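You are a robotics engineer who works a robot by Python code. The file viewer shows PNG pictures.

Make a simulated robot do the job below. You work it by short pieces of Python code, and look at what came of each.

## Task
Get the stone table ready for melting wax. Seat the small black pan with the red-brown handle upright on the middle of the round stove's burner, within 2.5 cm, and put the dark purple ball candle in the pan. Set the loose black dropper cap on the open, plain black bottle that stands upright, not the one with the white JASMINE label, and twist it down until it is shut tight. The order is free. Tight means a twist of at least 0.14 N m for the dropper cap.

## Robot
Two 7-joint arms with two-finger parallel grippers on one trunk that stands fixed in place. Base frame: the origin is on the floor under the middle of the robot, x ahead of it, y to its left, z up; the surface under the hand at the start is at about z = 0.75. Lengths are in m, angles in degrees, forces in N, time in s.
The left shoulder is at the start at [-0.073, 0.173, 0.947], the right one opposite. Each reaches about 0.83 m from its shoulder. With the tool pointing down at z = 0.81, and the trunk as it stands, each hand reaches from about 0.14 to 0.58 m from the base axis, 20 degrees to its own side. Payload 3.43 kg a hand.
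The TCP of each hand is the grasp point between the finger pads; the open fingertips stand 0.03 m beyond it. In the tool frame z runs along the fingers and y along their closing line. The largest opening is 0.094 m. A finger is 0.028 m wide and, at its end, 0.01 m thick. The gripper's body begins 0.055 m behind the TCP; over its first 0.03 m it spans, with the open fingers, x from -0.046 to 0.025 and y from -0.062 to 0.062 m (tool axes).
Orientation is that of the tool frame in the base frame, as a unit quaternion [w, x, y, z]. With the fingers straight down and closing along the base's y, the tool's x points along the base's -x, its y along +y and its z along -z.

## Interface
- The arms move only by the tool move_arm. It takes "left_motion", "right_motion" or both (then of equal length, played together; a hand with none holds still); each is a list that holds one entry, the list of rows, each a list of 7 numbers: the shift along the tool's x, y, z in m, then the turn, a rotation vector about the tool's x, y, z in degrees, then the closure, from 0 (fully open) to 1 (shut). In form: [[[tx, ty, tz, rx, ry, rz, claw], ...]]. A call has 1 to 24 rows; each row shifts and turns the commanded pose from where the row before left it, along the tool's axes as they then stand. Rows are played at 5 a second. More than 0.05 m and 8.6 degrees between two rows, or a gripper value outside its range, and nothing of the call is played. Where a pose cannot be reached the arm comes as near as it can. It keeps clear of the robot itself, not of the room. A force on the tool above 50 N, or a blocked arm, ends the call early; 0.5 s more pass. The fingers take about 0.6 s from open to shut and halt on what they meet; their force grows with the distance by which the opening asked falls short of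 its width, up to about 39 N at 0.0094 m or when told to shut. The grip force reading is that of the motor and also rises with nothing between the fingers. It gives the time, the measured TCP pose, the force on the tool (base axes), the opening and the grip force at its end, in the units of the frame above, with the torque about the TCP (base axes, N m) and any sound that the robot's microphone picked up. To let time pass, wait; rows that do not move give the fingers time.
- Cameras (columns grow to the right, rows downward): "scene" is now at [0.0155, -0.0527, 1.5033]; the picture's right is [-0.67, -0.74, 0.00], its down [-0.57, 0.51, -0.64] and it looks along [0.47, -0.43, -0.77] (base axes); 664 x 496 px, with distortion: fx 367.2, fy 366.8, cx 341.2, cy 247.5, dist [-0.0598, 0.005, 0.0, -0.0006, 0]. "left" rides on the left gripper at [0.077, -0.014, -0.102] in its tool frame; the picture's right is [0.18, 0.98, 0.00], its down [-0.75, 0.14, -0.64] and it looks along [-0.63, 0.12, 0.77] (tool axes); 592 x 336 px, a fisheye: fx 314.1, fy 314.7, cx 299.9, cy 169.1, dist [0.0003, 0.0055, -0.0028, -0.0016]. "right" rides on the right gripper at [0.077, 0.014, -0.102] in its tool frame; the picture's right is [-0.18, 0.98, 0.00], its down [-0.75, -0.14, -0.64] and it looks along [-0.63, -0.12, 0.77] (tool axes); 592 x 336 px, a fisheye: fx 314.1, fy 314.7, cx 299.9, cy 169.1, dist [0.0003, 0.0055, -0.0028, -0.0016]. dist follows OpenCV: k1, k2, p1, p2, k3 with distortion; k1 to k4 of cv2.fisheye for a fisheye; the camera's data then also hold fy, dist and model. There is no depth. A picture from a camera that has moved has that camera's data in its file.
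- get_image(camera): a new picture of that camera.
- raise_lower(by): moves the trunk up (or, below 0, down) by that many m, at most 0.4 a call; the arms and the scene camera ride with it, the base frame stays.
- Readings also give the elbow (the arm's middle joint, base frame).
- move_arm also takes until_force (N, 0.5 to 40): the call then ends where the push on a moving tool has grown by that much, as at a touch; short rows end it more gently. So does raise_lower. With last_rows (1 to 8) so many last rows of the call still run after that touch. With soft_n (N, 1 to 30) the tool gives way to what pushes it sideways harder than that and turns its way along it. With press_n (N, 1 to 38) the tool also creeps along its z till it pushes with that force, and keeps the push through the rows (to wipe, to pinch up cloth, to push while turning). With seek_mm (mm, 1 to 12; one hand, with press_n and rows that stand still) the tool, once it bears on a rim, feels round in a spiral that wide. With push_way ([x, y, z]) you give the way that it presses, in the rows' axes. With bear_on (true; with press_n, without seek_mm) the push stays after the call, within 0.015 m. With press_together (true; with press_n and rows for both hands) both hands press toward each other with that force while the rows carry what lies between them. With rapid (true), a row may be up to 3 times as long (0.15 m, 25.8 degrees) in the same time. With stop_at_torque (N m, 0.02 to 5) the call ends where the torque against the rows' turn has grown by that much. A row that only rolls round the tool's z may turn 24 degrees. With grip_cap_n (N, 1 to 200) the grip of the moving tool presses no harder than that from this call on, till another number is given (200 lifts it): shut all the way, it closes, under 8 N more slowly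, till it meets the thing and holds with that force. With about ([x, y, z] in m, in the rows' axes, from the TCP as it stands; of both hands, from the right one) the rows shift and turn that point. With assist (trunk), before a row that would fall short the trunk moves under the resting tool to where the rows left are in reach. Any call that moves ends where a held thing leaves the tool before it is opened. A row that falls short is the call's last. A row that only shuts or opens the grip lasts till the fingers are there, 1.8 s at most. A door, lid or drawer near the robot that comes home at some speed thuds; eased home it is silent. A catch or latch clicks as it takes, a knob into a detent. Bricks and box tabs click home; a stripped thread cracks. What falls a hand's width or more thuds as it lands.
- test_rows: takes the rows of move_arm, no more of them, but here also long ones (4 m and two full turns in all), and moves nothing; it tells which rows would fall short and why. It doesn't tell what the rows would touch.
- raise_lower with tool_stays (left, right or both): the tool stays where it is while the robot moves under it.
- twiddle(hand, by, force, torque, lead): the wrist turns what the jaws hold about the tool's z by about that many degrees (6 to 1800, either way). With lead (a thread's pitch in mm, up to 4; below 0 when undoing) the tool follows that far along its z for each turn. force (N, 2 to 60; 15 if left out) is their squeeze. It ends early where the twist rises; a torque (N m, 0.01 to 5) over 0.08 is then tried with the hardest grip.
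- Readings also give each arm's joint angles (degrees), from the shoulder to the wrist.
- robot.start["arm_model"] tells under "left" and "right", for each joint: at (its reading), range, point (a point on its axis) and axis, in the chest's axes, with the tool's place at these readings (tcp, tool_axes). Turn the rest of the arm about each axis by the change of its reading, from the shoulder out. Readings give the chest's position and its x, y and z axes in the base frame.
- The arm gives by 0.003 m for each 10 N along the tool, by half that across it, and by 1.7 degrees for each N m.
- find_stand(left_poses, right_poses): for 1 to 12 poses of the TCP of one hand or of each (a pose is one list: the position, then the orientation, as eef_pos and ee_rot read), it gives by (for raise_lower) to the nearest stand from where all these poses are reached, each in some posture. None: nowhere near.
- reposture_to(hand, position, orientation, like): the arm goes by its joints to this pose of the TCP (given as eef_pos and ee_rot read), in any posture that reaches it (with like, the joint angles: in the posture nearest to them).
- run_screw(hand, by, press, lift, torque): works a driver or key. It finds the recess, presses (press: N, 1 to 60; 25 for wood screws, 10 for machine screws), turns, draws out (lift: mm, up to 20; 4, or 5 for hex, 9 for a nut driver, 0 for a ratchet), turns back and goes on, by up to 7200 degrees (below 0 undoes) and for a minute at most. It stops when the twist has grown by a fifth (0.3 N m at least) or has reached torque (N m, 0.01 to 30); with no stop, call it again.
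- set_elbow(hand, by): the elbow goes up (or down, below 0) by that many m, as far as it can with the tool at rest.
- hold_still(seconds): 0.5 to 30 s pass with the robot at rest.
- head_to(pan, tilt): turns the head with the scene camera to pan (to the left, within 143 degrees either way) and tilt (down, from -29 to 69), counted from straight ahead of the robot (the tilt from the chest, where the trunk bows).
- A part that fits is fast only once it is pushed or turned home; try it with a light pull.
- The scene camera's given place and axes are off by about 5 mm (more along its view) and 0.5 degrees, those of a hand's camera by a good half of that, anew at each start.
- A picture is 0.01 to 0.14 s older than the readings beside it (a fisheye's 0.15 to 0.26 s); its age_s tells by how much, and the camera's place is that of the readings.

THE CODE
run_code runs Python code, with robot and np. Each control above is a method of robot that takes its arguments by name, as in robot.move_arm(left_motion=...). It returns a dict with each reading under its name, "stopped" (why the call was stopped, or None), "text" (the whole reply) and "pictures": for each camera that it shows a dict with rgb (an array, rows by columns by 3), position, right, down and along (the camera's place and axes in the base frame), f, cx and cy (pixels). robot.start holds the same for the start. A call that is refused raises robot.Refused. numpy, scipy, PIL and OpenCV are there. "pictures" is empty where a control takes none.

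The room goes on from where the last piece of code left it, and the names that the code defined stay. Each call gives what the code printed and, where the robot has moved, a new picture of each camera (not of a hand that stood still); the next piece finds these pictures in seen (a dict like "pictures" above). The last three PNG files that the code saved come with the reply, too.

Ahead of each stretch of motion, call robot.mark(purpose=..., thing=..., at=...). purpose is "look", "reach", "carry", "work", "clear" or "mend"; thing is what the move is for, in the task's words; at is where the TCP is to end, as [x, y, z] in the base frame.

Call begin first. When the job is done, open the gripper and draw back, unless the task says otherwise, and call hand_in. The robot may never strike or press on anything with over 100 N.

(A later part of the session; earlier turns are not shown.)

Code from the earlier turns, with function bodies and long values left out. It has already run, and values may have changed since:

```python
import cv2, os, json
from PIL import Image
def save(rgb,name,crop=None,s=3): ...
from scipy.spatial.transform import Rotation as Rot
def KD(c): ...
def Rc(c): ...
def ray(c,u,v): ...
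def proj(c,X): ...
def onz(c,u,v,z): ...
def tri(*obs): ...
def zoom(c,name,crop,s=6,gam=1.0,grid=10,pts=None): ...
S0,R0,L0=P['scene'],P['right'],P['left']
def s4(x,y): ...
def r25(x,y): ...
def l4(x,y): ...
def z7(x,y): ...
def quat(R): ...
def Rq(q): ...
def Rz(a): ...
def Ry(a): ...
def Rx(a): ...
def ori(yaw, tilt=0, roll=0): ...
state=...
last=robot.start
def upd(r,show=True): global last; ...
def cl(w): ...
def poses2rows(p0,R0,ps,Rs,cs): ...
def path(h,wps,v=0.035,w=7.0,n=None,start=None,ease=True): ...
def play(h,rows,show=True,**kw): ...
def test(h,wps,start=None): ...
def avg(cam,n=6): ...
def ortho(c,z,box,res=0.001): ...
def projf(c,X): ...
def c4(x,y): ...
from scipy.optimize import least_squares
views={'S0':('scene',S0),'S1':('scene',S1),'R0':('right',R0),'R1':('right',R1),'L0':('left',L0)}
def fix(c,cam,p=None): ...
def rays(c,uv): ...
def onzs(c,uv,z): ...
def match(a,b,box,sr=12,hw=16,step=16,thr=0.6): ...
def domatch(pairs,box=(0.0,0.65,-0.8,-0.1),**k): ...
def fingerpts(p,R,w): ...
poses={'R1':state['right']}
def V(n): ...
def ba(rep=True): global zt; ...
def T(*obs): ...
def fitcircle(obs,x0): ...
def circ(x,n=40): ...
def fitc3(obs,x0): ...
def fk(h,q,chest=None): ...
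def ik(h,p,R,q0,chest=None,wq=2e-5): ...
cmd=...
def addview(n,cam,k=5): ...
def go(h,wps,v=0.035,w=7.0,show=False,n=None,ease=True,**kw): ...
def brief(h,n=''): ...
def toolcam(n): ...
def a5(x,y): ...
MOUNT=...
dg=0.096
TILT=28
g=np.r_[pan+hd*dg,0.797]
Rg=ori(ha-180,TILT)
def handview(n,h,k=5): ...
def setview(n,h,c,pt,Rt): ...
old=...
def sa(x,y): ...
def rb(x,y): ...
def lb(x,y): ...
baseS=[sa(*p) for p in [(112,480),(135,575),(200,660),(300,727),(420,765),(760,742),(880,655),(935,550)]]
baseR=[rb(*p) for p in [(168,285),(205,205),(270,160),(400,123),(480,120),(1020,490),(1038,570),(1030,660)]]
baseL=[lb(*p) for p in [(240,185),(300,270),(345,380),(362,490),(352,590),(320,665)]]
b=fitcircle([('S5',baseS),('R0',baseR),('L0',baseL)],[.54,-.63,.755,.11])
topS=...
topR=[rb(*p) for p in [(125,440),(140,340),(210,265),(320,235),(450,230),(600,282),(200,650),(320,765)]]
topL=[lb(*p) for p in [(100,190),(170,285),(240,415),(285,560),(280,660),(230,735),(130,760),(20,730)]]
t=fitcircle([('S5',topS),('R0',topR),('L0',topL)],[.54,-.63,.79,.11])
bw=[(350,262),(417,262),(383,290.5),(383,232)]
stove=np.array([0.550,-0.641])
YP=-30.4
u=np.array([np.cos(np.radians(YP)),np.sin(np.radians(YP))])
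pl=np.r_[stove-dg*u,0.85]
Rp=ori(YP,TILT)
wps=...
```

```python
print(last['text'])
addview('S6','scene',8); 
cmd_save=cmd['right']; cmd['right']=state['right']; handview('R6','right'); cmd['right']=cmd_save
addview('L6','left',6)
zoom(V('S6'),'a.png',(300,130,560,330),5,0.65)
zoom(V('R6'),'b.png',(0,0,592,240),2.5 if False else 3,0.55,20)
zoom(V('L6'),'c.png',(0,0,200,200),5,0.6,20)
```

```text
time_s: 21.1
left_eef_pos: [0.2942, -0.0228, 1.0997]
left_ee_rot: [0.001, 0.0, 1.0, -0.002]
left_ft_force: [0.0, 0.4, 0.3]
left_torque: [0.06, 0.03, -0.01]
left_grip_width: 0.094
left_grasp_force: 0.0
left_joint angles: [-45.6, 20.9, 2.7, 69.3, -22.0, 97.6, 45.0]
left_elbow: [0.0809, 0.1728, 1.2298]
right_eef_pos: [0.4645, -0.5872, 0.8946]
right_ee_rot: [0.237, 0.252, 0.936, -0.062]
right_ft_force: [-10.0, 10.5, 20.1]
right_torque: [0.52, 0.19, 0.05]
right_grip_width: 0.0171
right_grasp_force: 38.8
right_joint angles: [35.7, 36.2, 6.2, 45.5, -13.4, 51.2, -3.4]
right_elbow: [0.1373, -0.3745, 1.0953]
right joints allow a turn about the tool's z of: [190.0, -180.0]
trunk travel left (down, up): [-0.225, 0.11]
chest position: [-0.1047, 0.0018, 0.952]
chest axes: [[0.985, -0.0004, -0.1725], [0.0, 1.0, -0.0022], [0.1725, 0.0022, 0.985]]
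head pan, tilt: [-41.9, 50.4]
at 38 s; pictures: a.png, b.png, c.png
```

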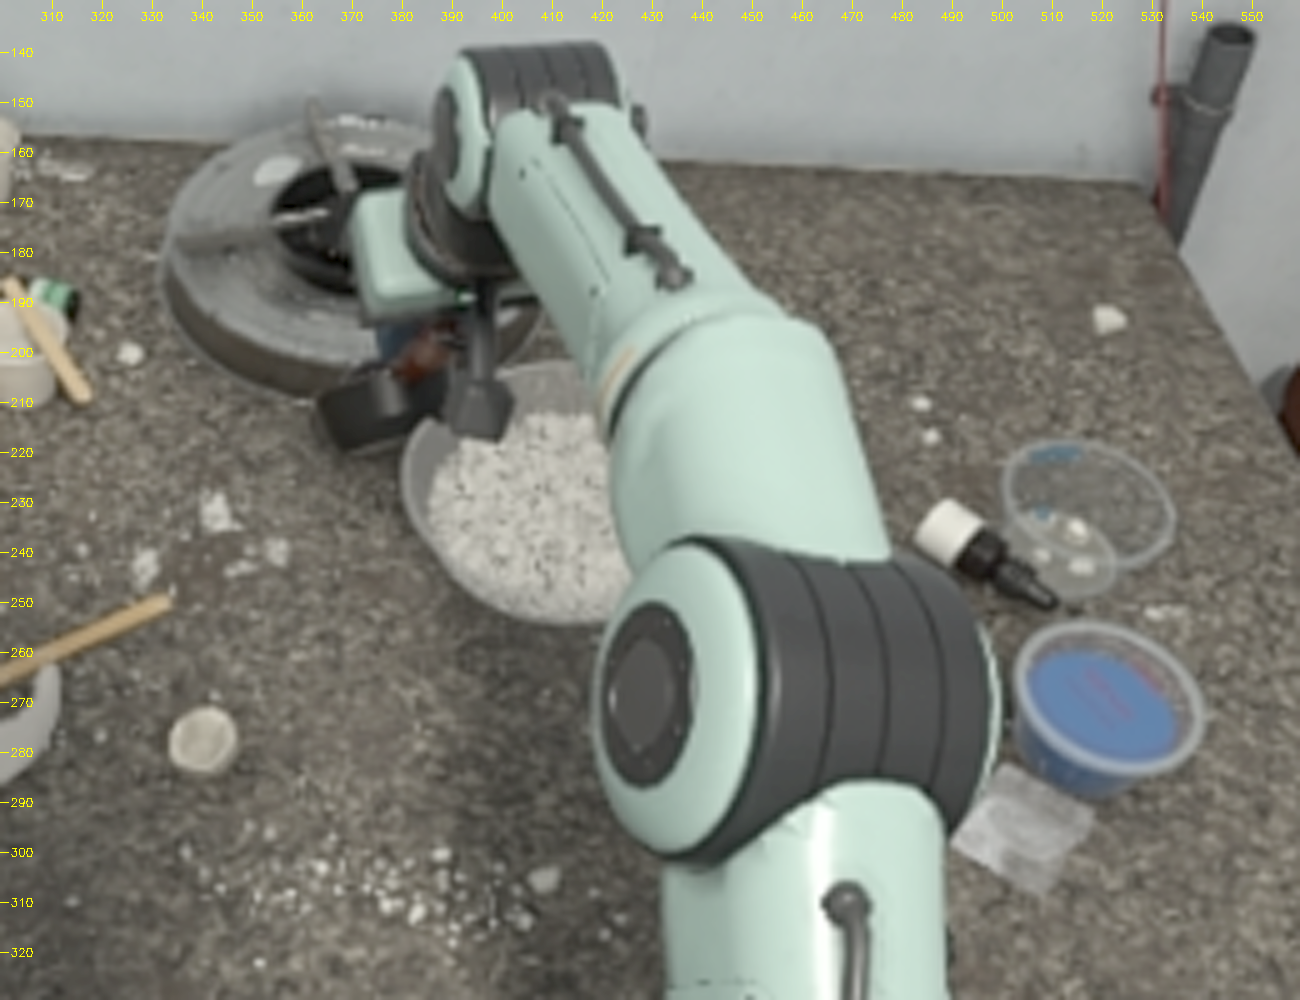

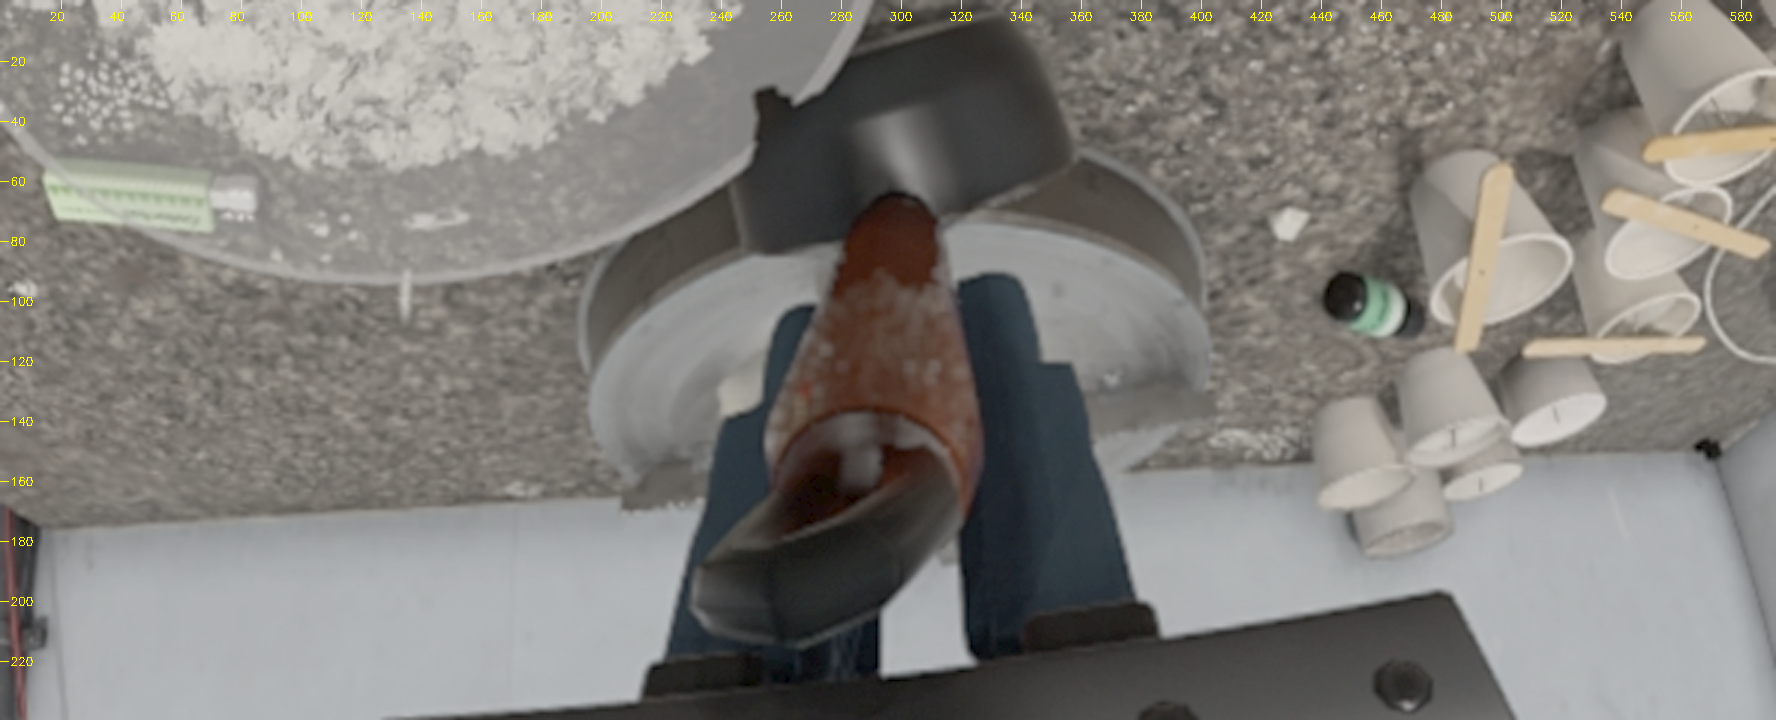

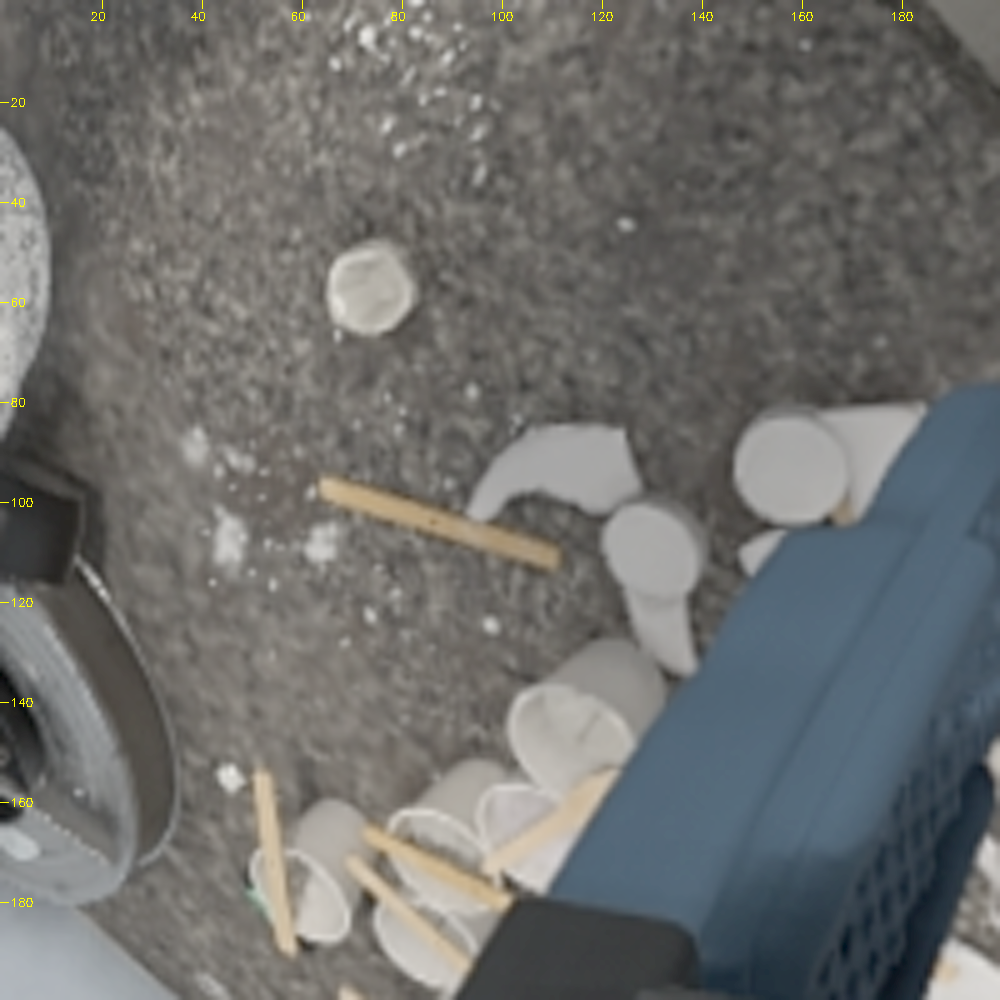

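```python
robot.mark(purpose='mend',thing='small black pan: take the pressure off',at=[0.465,-0.588,0.893])
r=go('right',[([0.4648,-0.5882,0.892],Rp,1)],v=0.006)
print(r['text'])
```

```text
right 4 t 39.9 pos [ 0.465  -0.5874  0.8948] err [0.2 0.8 2.8] [-0.28 -0.23  0.12] F [-1.2, 1.5, 2.8] T [0.17, 0.0, 0.01] w 0.0171 gf 39.1 q [35.4, 35.4, 5.8, 46.8, -13.8, 50.5, -2.9]
time_s: 39.9
left_eef_pos: [0.2956, -0.0242, 1.0985]
left_ee_rot: [0.0, 0.0, 1.0, -0.001]
left_ft_force: [-0.7, -0.3, -0.1]
left_torque: [-0.02, -0.03, 0.04]
left_grip_width: 0.094
left_grasp_force: 0.1
left_joint angles: [-45.6, 20.9, 2.7, 69.2, -22.0, 97.6, 45.0]
left_elbow: [0.0809, 0.1728, 1.2298]
right_eef_pos: [0.465, -0.5874, 0.8948]
right_ee_rot: [0.236, 0.253, 0.936, -0.065]
right_ft_force: [-1.2, 1.5, 2.8]
right_torque: [0.17, 0.0, 0.01]
right_grip_width: 0.0171
right_grasp_force: 39.1
right_joint angles: [35.4, 35.4, 5.8, 46.8, -13.8, 50.5, -2.9]
right_elbow: [0.1343, -0.3713, 1.0996]
right joints allow a turn about the tool's z of: [190.0, -180.0]
trunk travel left (down, up): [-0.225, 0.11]
chest position: [-0.1026, -0.0007, 0.9523]
chest axes: [[0.9847, -0.0001, -0.1742], [0.0, 1.0, -0.0004], [0.1742, 0.0004, 0.9847]]
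head pan, tilt: [-41.9, 50.4]
at 40 s; pictures: scene
```

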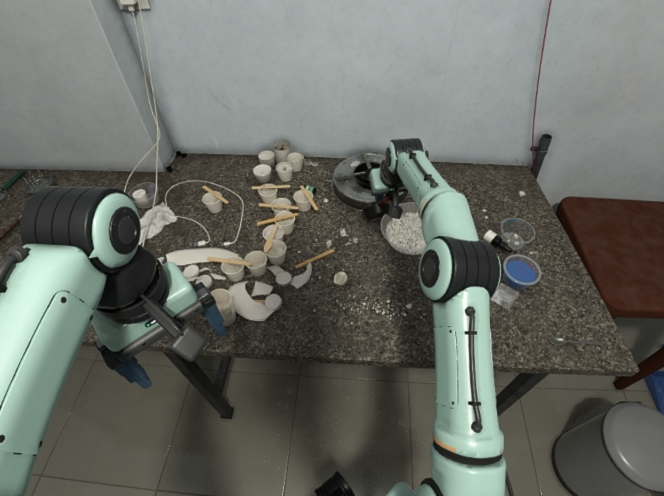

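```python
addview('S7','scene',8); handview('R7','right'); addview('L7','left',5)
domatch([('R7','S0'),('R7','R0'),('R7','S5')],box=(0.3,0.85,-0.95,-0.3),sr=6,thr=.55); ba(False)
zoom(V('S7'),'a.png',(325,145,445,260),10,0.55)
zoom(V('R7'),'b.png',(180,0,420,220),5,0.5,10)
zoom(V('L7'),'c.png',(0,10,70,190),7,0.5,10)
print(robot.get_image(camera='scene').get('time_s'))
```

```text
R7 S0 34; R7 R0 145; R7 S5 181; 
{'scene': array([-0.0082, -0.0051,  0.0005, -0.0024,  0.0011, -0.01  ]), 'right': array([-0.0012, -0.0002, -0.0007,  0.0043, -0.0009, -0.0045]), 'left': array([-0.0039, -0.0007,  0.0043,  0.0018, -0.0011, -0.0034])} 0.751297279811824 [ 0.0007 -0.0009]
{'R0': array([ 0.0014,  0.001 ,  0.0017,  0.0028, -0.003 ,  0.0025]), 'R1': array([-0.0015,  0.0004,  0.0016,  0.003 , -0.0011, -0.003 ]), 'L0': array([-0.0004, -0.0001,  0.0004,  0.0006, -0.0004, -0.0012]), 'R2': array([-0.0023,  0.0001, -0.    ,  0.0008, -0.0011,  0.0009]), 'R3': array([-0.0004, -0.0002, -0.0012, -0.002 ,  0.0029, -0.0034]), 'R4': array([ 0.0002,  0.0005,  0.0003, -0.0012, -0.0014,  0.001 ]), 'R5': array([-0.,  0., -0., -0., -0.,  0.]), 'R6': array([ 0., -0., -0.,  0., -0., -0.]), 'L6': array([ 0.,  0.,  0., -0.,  0., -0.]), 'R7': array([ 0.0008, -0.0002, -0.0031, -0.0045,  0.0023, -0.0005]), 'L7': array([0., 0., 0., 0., 0., 0.])}
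None
at 59 s; pictures: a.png, b.png, c.png
```

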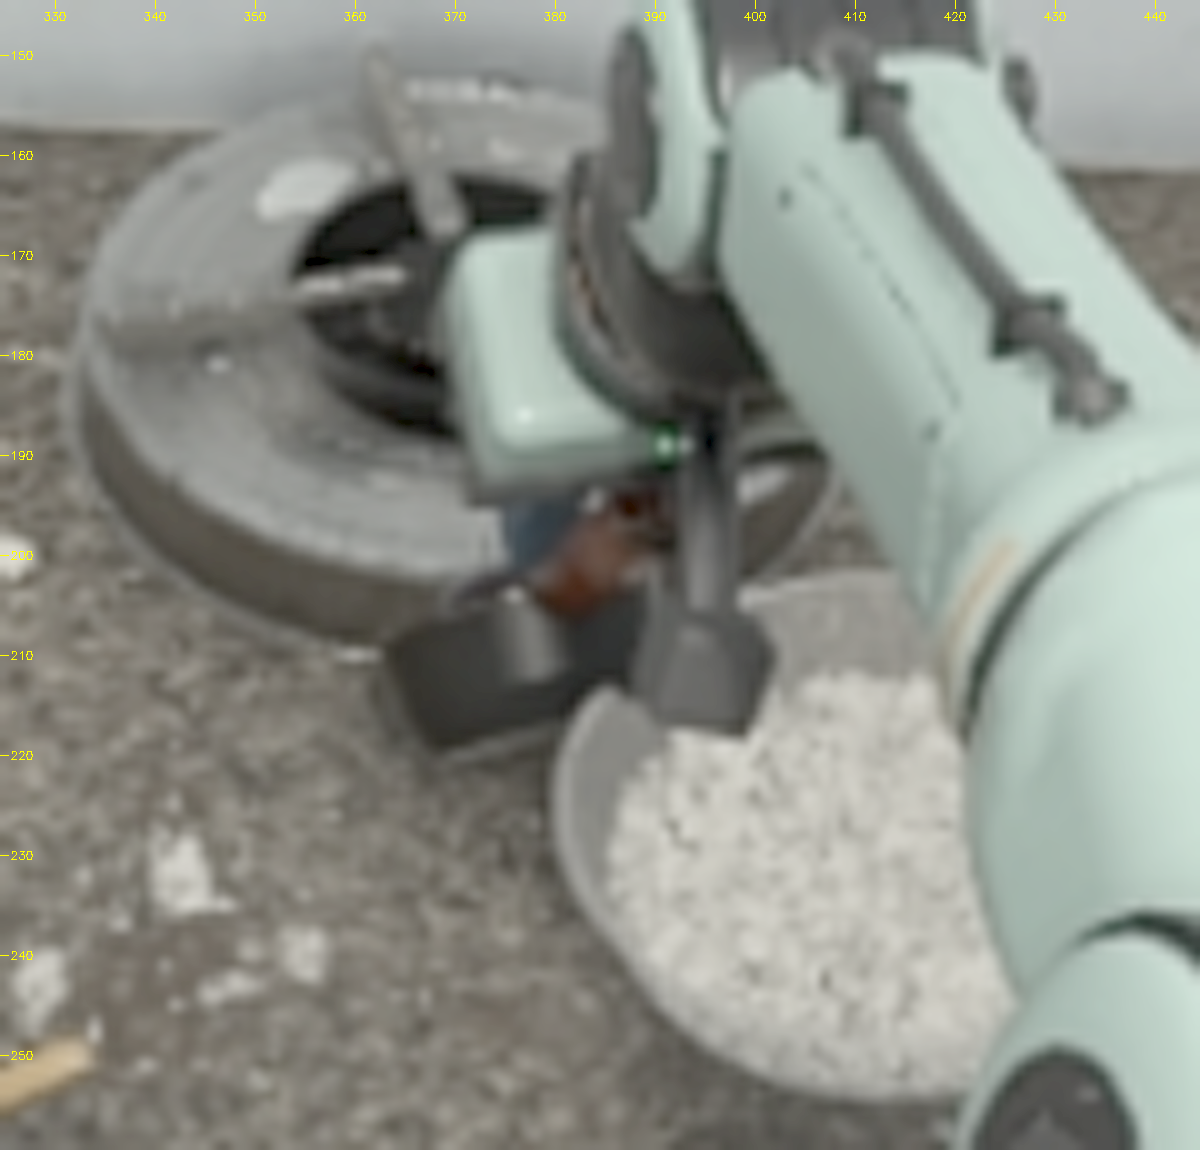

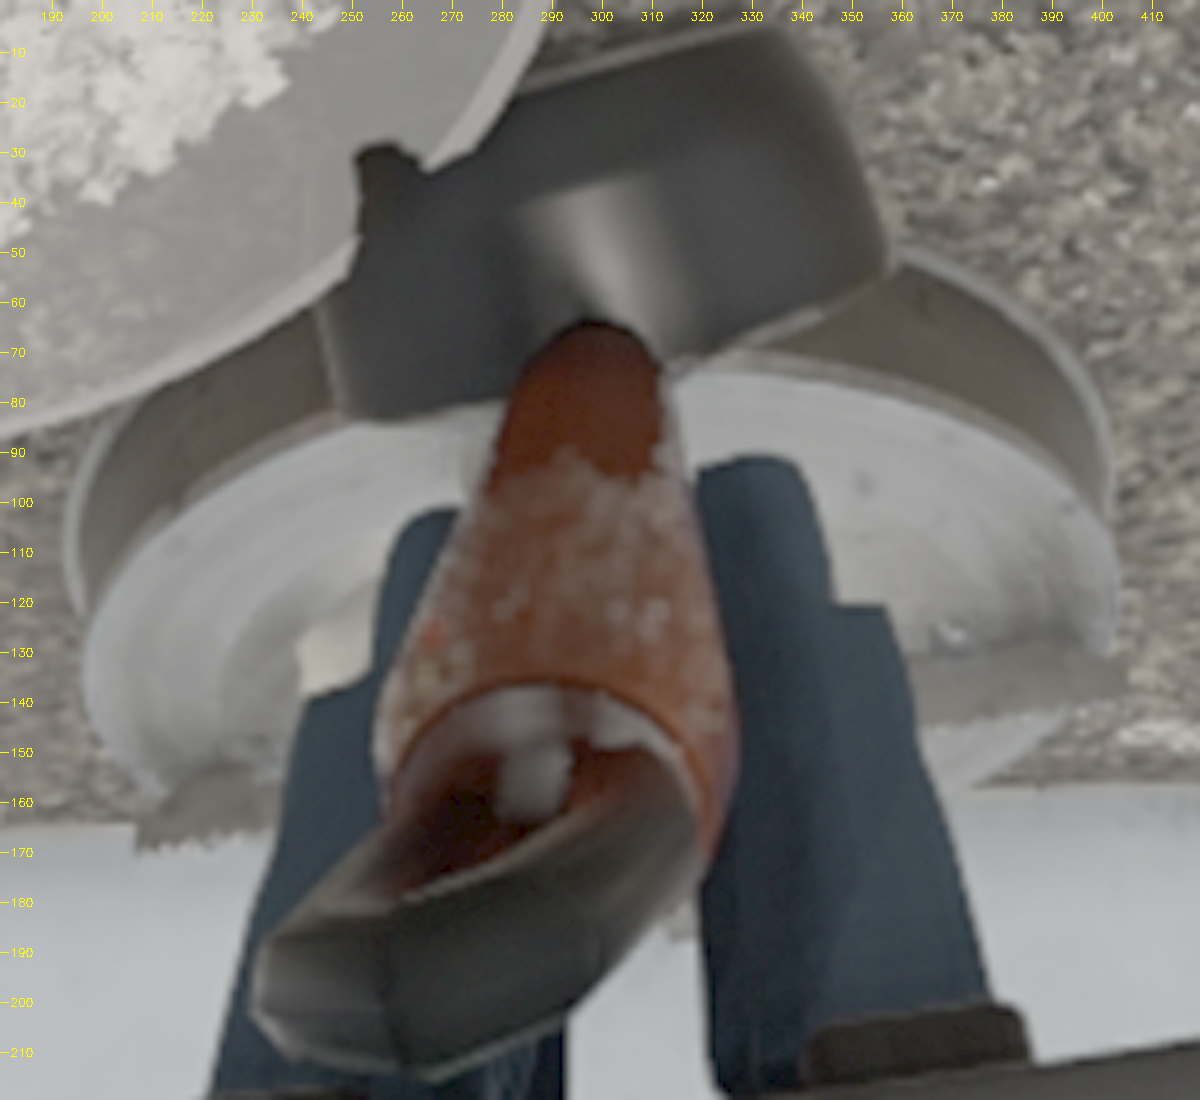

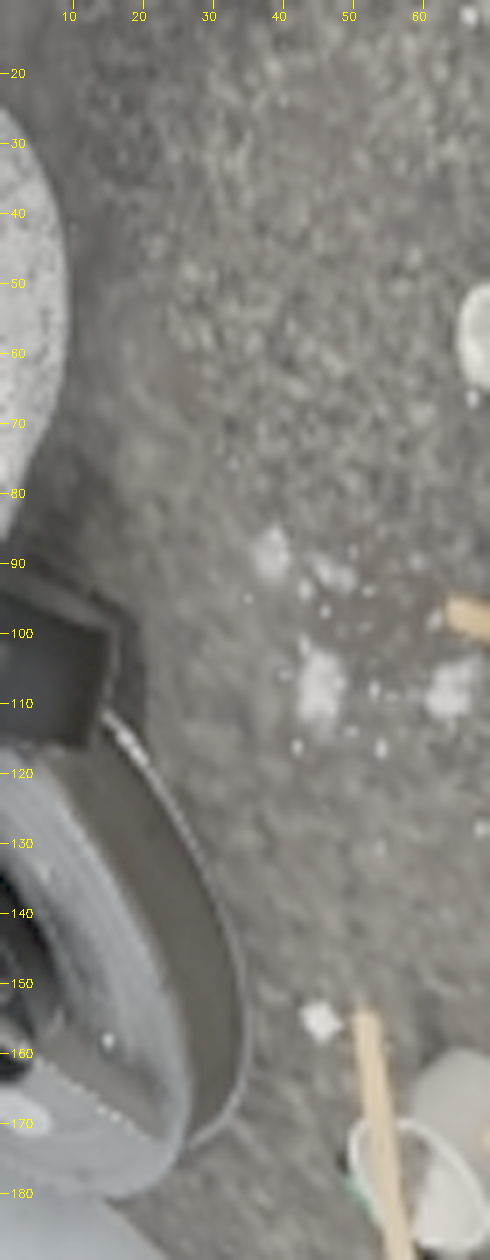

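```python
def sb(x,y): return (325+x/10-.5,145+y/10-.5)
def rc(x,y): return (180+x/5-.5,y/5-.5)
def lc(x,y): return (x/7-.5,10+y/7-.5)
def circ2(n,pts,z,r=None):
    X=onzs(V(n),np.array(pts),z)
    if r: s=least_squares(lambda x:np.hypot(X[:,0]-x[0],X[:,1]-x[1])-r,X.mean(0)[:2]+[.03,-.03])
    else: s=least_squares(lambda x:np.hypot(X[:,0]-x[0],X[:,1]-x[1])-x[2],np.r_[X.mean(0)[:2],.1])
    return s.x,round(s.fun.std(),4)
print('old top',circ2('S5',topS,.789),circ2('S5',topS,.785),'old base',circ2('S5',baseS,.753))
tS=[sb(*p) for p in [(80,340),(110,250),(200,165),(330,105),(460,88),(110,420),(190,510),(300,560),(400,578)]]
tR=[rc(*p) for p in [(85,680),(120,575),(220,470),(330,425),(760,365),(900,405),(1040,485),(1115,600),(1050,735),(130,770)]]
print('new top',fitcircle([('S7',tS),('R7',tR)],[.6,-.68,.79,.11]),circ2('S7',tS,.789),circ2('R7',tR,.789))
bR=[rc(*p) for p in [(65,520),(85,455),(130,400),(905,245),(1000,290),(1080,375),(1115,470)]]
bS=[sb(*p) for p in [(62,400),(90,500),(160,580),(270,640),(360,660),(790,560),(835,490)]]
print('new base',circ2('R7',bR,.753),circ2('S7',bS,.753))
print('prongs',[onz(V('S7'),*sb(*p),.805)[:2] for p in [(402,274),(450,228),(372,55),(95,320)]])
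bw0=[(S0,230+x/4-.5,130+y/4-.5)[1:] for x,y in [(469,510),(490,585),(545,630),(615,645),(690,620),(740,570),(753,520),(720,455),(660,420),(510,440)]]
bw0R=[r25(*p)[1:] for p in [(280,190),(310,105),(370,60),(440,45),(520,70),(595,150),(623,240),(600,310),(560,358),(310,300),(370,355)]]
print('old bowl',fitcircle([('S0',bw0),('R0',bw0R)],[.36,-.49,.81,.08]))
bw1=[sb(*p) for p in [(553,790),(570,725),(600,690),(575,890),(650,1000),(760,1070),(900,1100),(770,585),(860,570)]]
bw1R=[(x/3-.5,y/3-.5) for x,y in [(20,150),(120,222),(250,268),(400,285),(540,265),(660,215),(750,165),(830,80),(865,10)]]
print('new bowl',fitc3([('S7',bw1),('R7',bw1R)],[.39,-.62,.81,.08,0,0]))
print('pan corners',T(('S7',)+sb(385,655),('R7',)+rc(895,265)),T(('S7',)+sb(440,758),('R7',)+rc(785,25)))
for z in (.79,.80): print(z,[onz(V('R7'),*rc(*p),z) for p in [(895,265),(785,25),(315,310),(335,410)]])
box=(0.25,0.8,-0.85,-0.35)
ims=[ortho(V(n),0.79,box)[0] for n in ('S5','S7','R7','R0')]
g_=np.vstack([np.hstack(ims[:2]),np.hstack(ims[2:])]); Image.fromarray((255*(g_/255.)**.6).astype(np.uint8)).save('a.png')
```

```text
old top (array([ 0.549 , -0.6417,  0.1163]), np.float64(0.0012)) (array([ 0.5519, -0.645 ,  0.1169]), np.float64(0.0012)) old base (array([ 0.5569, -0.6496,  0.1225]), np.float64(0.0004))
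resid 0.002657483119747021
new top [ 0.6147 -0.6987  0.7866  0.1143] (array([ 0.6092, -0.6974,  0.1168]), np.float64(0.0022)) (array([ 0.6122, -0.6981,  0.1126]), np.float64(0.0017))
new base (array([ 0.6189, -0.7022,  0.1222]), np.float64(0.0006)) (array([ 0.6181, -0.7003,  0.1216]), np.float64(0.0008))
prongs [array([ 0.6272, -0.6838]), array([ 0.6335, -0.7101]), array([ 0.7128, -0.7529]), array([ 0.6712, -0.6003])]
resid 0.002377891573100742
old bowl [ 0.3669 -0.4935  0.795   0.0891]
resid 0.0007885650889844968
new bowl [ 0.376  -0.6282  0.8087  0.0944 -0.0491  0.047 ]
pan corners (array([ 0.5167, -0.5714,  0.8038]), array([0.0026, 0.0026])) (array([ 0.4905, -0.568 ,  0.7834]), array([0.0006, 0.0006]))
0.79 [array([ 0.5345, -0.5792,  0.79  ]), array([ 0.4863, -0.5661,  0.79  ]), array([ 0.4823, -0.6465,  0.79  ]), array([ 0.5005, -0.6621,  0.79  ])]
0.8 [array([ 0.524 , -0.5751,  0.8   ]), array([ 0.4788, -0.5629,  0.8   ]), array([ 0.475 , -0.6381,  0.8   ]), array([ 0.4922, -0.6527,  0.8   ])]
at 59 s; pictures: a.png
```

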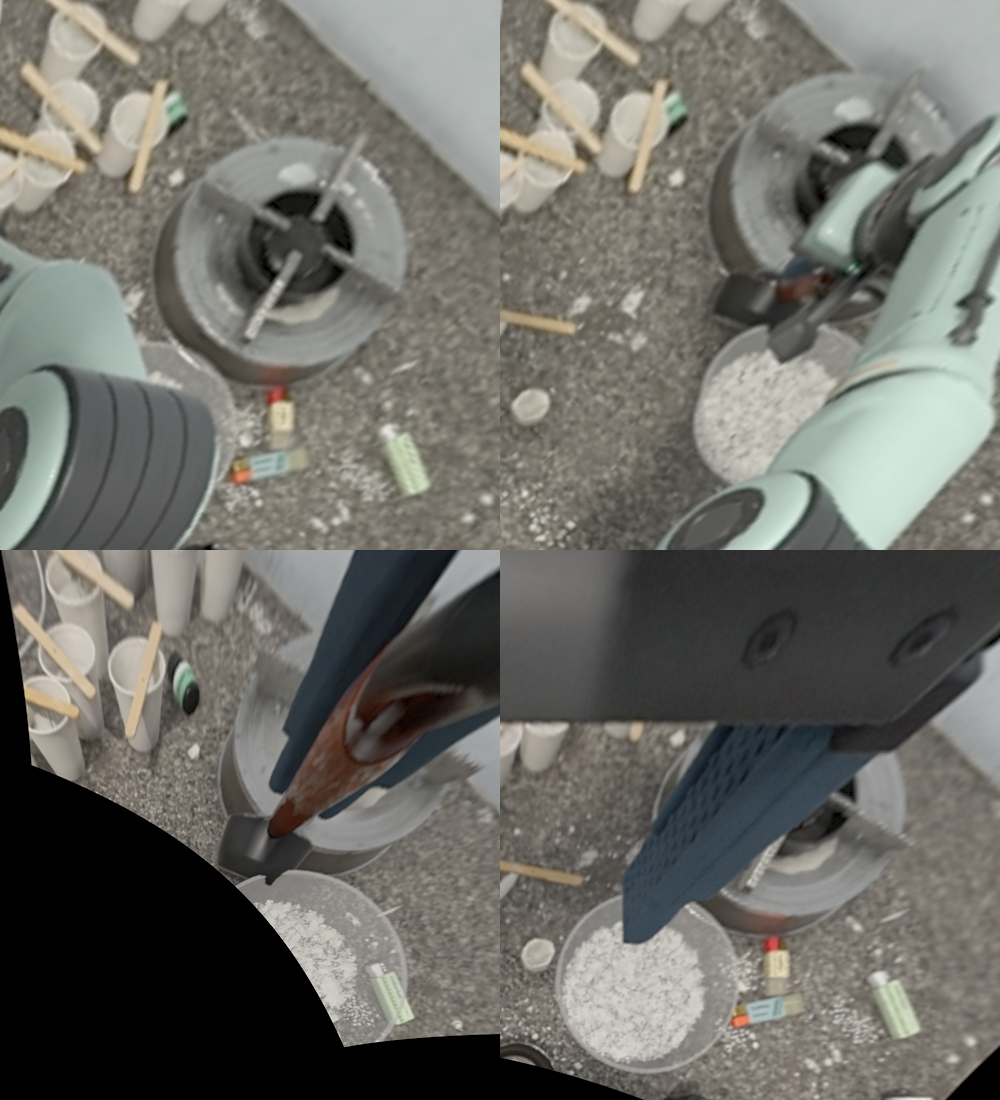

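```python
def panmodel(x):
    # x: base centre (3), heading, pitch, roll ; pan frame: +x toward the handle, +z up
    R=Rz(x[3])@Ry(-x[4])@Rx(x[5]); a=np.linspace(0,2*np.pi,48,endpoint=False); c,s=np.cos(a),np.sin(a)
    rimp=np.stack([.040*c,.040*s,0*a+.038],1); bas=np.stack([.035*c,.035*s,0*a+.001],1)
    hf_=np.stack([0*a+.056,.008*c,.035+.007*s],1); he_=np.stack([0*a+.147,.0095*c,.035+.008*s],1)
    return [x[:3]+q@R.T for q in (rimp,bas,hf_,he_)]
def hulld(c,W,uv):
    h=cv2.convexHull(proj(c,W).astype(np.float32)); return [cv2.pointPolygonTest(h,(float(u),float(v)),True) for u,v in uv]
silR=[rc(*p) for p in [(520,95),(650,55),(765,22),(810,55),(860,150),(897,262),(800,315),(720,355),(480,402),(370,422),(335,405),(315,310)]]
silS=[sb(*p) for p in [(385,655),(410,710),(440,758),(500,750),(545,735),(430,622),(480,600)]]
def res(x):
    m=panmodel(x); W=np.vstack(m[:2])
    return np.r_[hulld(V('R7'),W,silR),2*np.array(hulld(V('S7'),W,silS)),(proj(V('R7'),m[3].mean(0))[0]-rc(560,790))*.3,(proj(V('R7'),m[2].mean(0))[0]-rc(590,385))*.3,(W[:,2].min()-.752)*300]
s=least_squares(res,[.485,-.60,.78,150,50,0],x_scale=[.001]*3+[1]*3,diff_step=1e-3); px=s.x; print(px,s.fun.round(1))
m=panmodel(px); p,R=poses['R7']; print('handle in tool',R.T@(m[2].mean(0)-p),R.T@(m[3].mean(0)-p)); W=np.vstack(m[:2]); print('lowest',W[W[:,2].argmin()])
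Rpan=Rz(px[3])@Ry(-px[4])@Rx(px[5]); bc=px[:3]+Rpan@[-.008,0,.029]
sph=np.random.randn(300,3); sph=bc+.024*sph/np.linalg.norm(sph,axis=1)[:,None]
zoom(V('S7'),'a.png',(355,190,400,230),24,0.45,5,np.vstack(m))
zoom(V('R7'),'b.png',(220,0,380,200),5,0.5,10,np.vstack(m))
print('ball would show at',proj(V('S7'),bc))
for T_ in (20,30,35,45,55):
    out=[]
    for P_ in ([0.537,-0.633,0.85],[0.52,-0.62,0.85],[0.535,-0.652,0.815]):
        out.append(robot.find_stand(right_poses=[P_+quat(ori(-32,T_))])['text'])
    print(T_,out)
```

```text
[  0.4799  -0.5995   0.7768 148.2166  50.847    5.8811] [ 2.9  1.6  0.4  0.3 -2.2 -1.1  2.3 -0.1  2.2  0.4 -0.5 -1.2  0.9  1.7
  1.   0.2  1.2  1.2 -0.4 -0.3 -1.2  0.4  0.4 -0.5]
handle in tool [0.0144 0.0014 0.0499] [ 0.0317  0.0027 -0.0394]
lowest [ 0.5013 -0.6073  0.7502]
ball would show at [[376.1454 208.543 ]]
20 ['by: None', 'by: None', 'by: None']
30 ['by: None', 'by: None', 'by: None']
35 ['by: None', 'by: 0.1', 'by: None']
45 ['by: 0.1', 'by: 0.1', 'by: None']
55 ['by: 0.1', 'by: 0.1', 'by: 0.1']
at 67 s; pictures: scene, a.png, b.png
```

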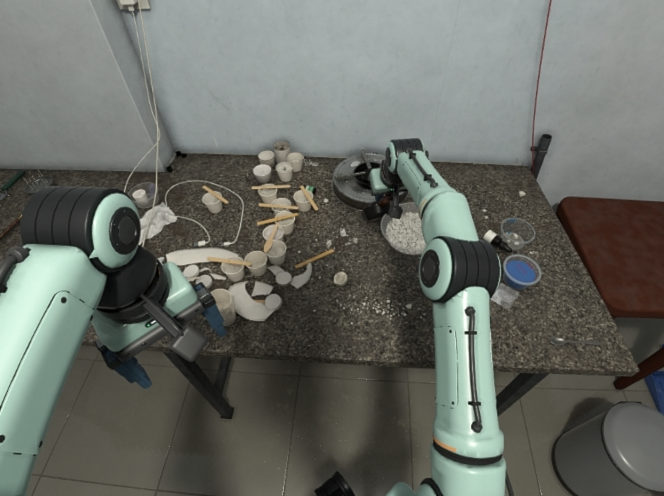

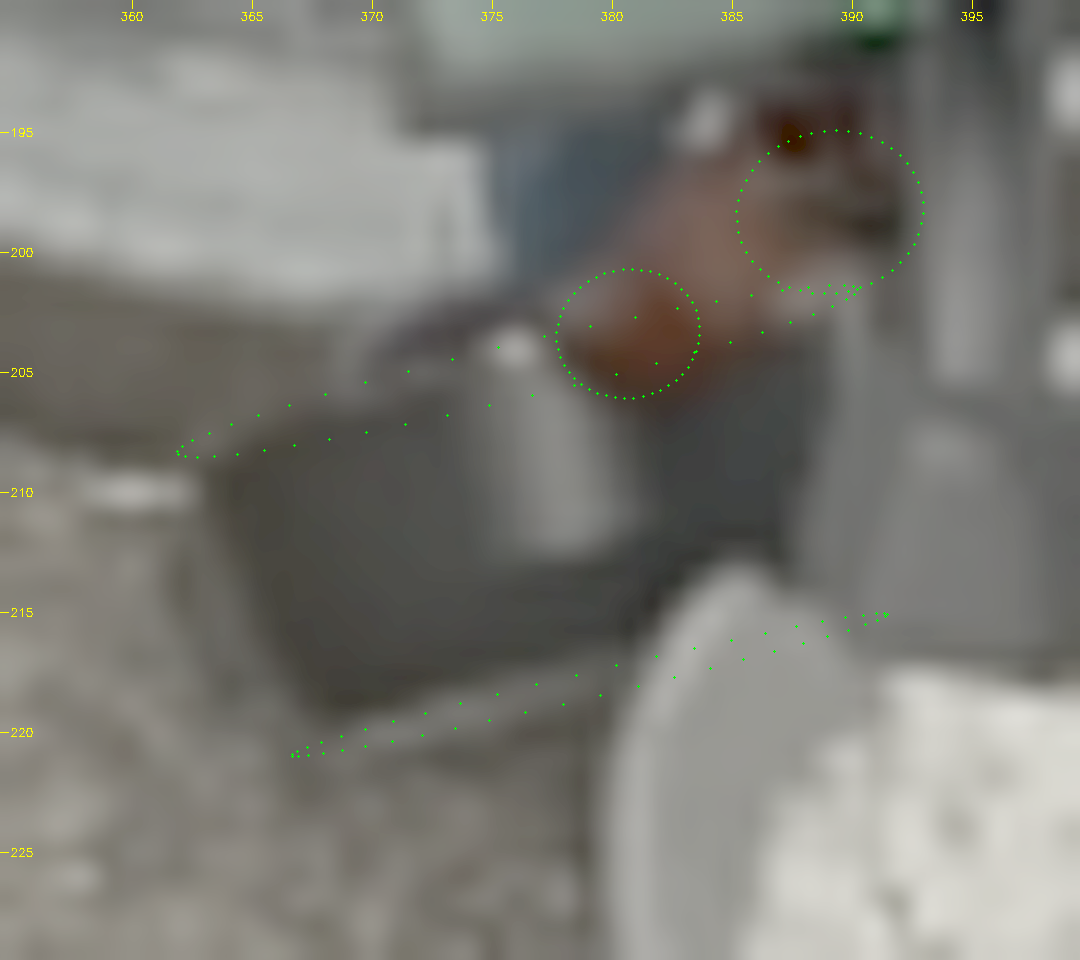

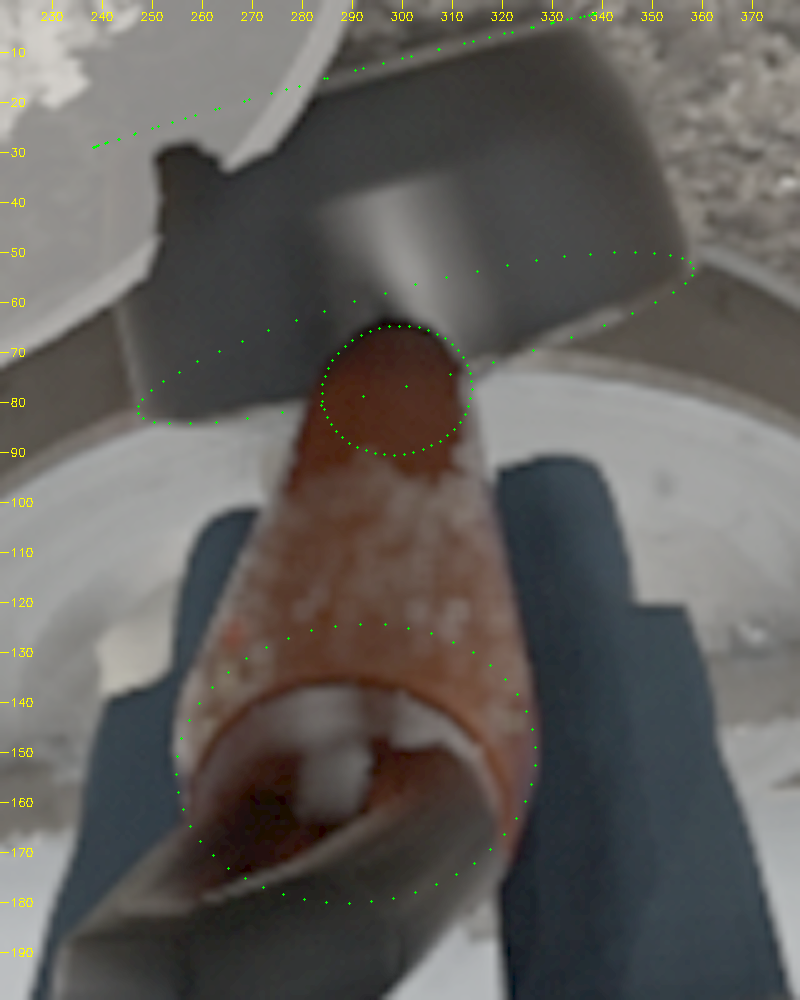

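```python
Gt=np.array([0.020,0.0015,0.021]); bowl1=np.array([0.376,-0.628])
E0=np.array([0.501,-0.607])
keys=[(51,E0,149.6),(49,E0+[-0.002,0.02],148),(40,E0+[-0.012,0.045],144),(22,E0+[-0.035,0.068],140),(1,E0+[-0.061,0.087],137)]
wps=[]
def hv(a): return np.array([np.cos(np.radians(a)),np.sin(np.radians(a))])
for th,E,ph in keys:
    t=np.radians(th); G=np.r_[E+hv(ph)*(0.12*np.cos(t)-0.035*np.sin(t)),0.751+0.12*np.sin(t)+0.035*np.cos(t)]
    R=ori(ph-180,TILT); p=G-R@Gt
    Rp_=Rz(ph)@Ry(-th); W=np.vstack(panmodel(np.r_[np.r_[E,.751]+Rp_@[.035,0,0],ph,th,0]))
    body=np.array([[x,y,z] for x in (-.046,.025) for y in (-.062,.062) for z in (-.055,-.085)]+[[x,y,.03] for x in (-.014,.014) for y in (-.02,.02)]+[[.097,y,-.102] for y in (-.01,.04)])@R.T+p
    def clr(W):
        k=W[:,2]<0.82
        return (np.hypot(*(W[k,:2]-bowl1).T)-np.interp(W[k,2],[.752,.81],[.062,.094])).min() if k.any() else 9
    print(th,p,round(clr(W),3),round(clr(body),3))
    wps.append((p,R,1))
print(cmd['right'][0])
wps=wps[1:]
print(test('right',wps))
robot.mark(purpose='mend',thing='small black pan: lay it flat again',at=list(wps[-1][0]))
r=go('right',wps[:3],v=0.008,w=3,until_force=10)
```

```text
51 [ 0.4653 -0.5878  0.8942] -0.005 9
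49 [ 0.4605 -0.5647  0.8925] 0.001 9
40 [ 0.4383 -0.527   0.8829] -0.003 9
22 [ 0.3958 -0.4821  0.8563] -0.002 9
1 [ 0.3574 -0.445   0.816 ] 0.015 0.065
[ 0.4648 -0.5882  0.892 ]
every row is in reach
right 21 t 77.2 pos [ 0.3956 -0.4824  0.8558] err [-0.2231 -0.3273 -0.5356] [ 0.24 -0.07 -0.21] F [0.7, 0.3, 0.7] T [-0.08, -0.11, 0.0] w 0.0166 gf 38.8 q [17.9, 15.9, -9.4, 94.1, -31.7, 27.1, 33.0]
at 78 s; pictures: scene, right
```

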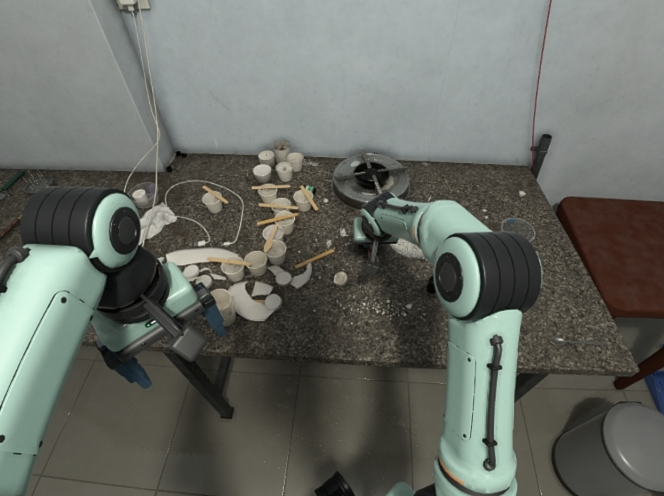

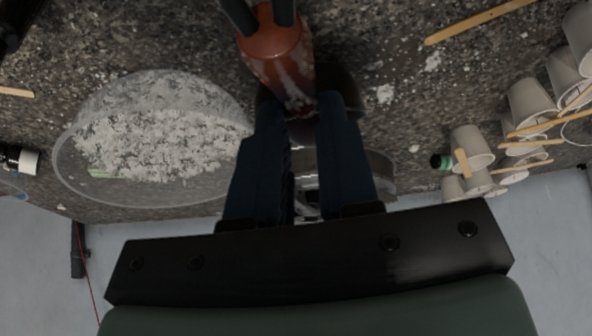

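```python
addview('S8','scene',6); handview('R8','right')
th,E,ph=keys[3]; Rp_=Rz(ph)@Ry(-th); W=np.vstack(panmodel(np.r_[np.r_[E,.751]+Rp_@[.035,0,0],ph,th,0]))
zoom(V('R8'),'a.png',(200,0,400,200),5,0.45,10,W)
zoom(V('R8'),'b.png',(0,40,280,230),5,0.7,20)
zoom(V('S8'),'c.png',(325,145,460,305),7,0.6,10)
```

```text
at 89 s; pictures: a.png, b.png, c.png
```

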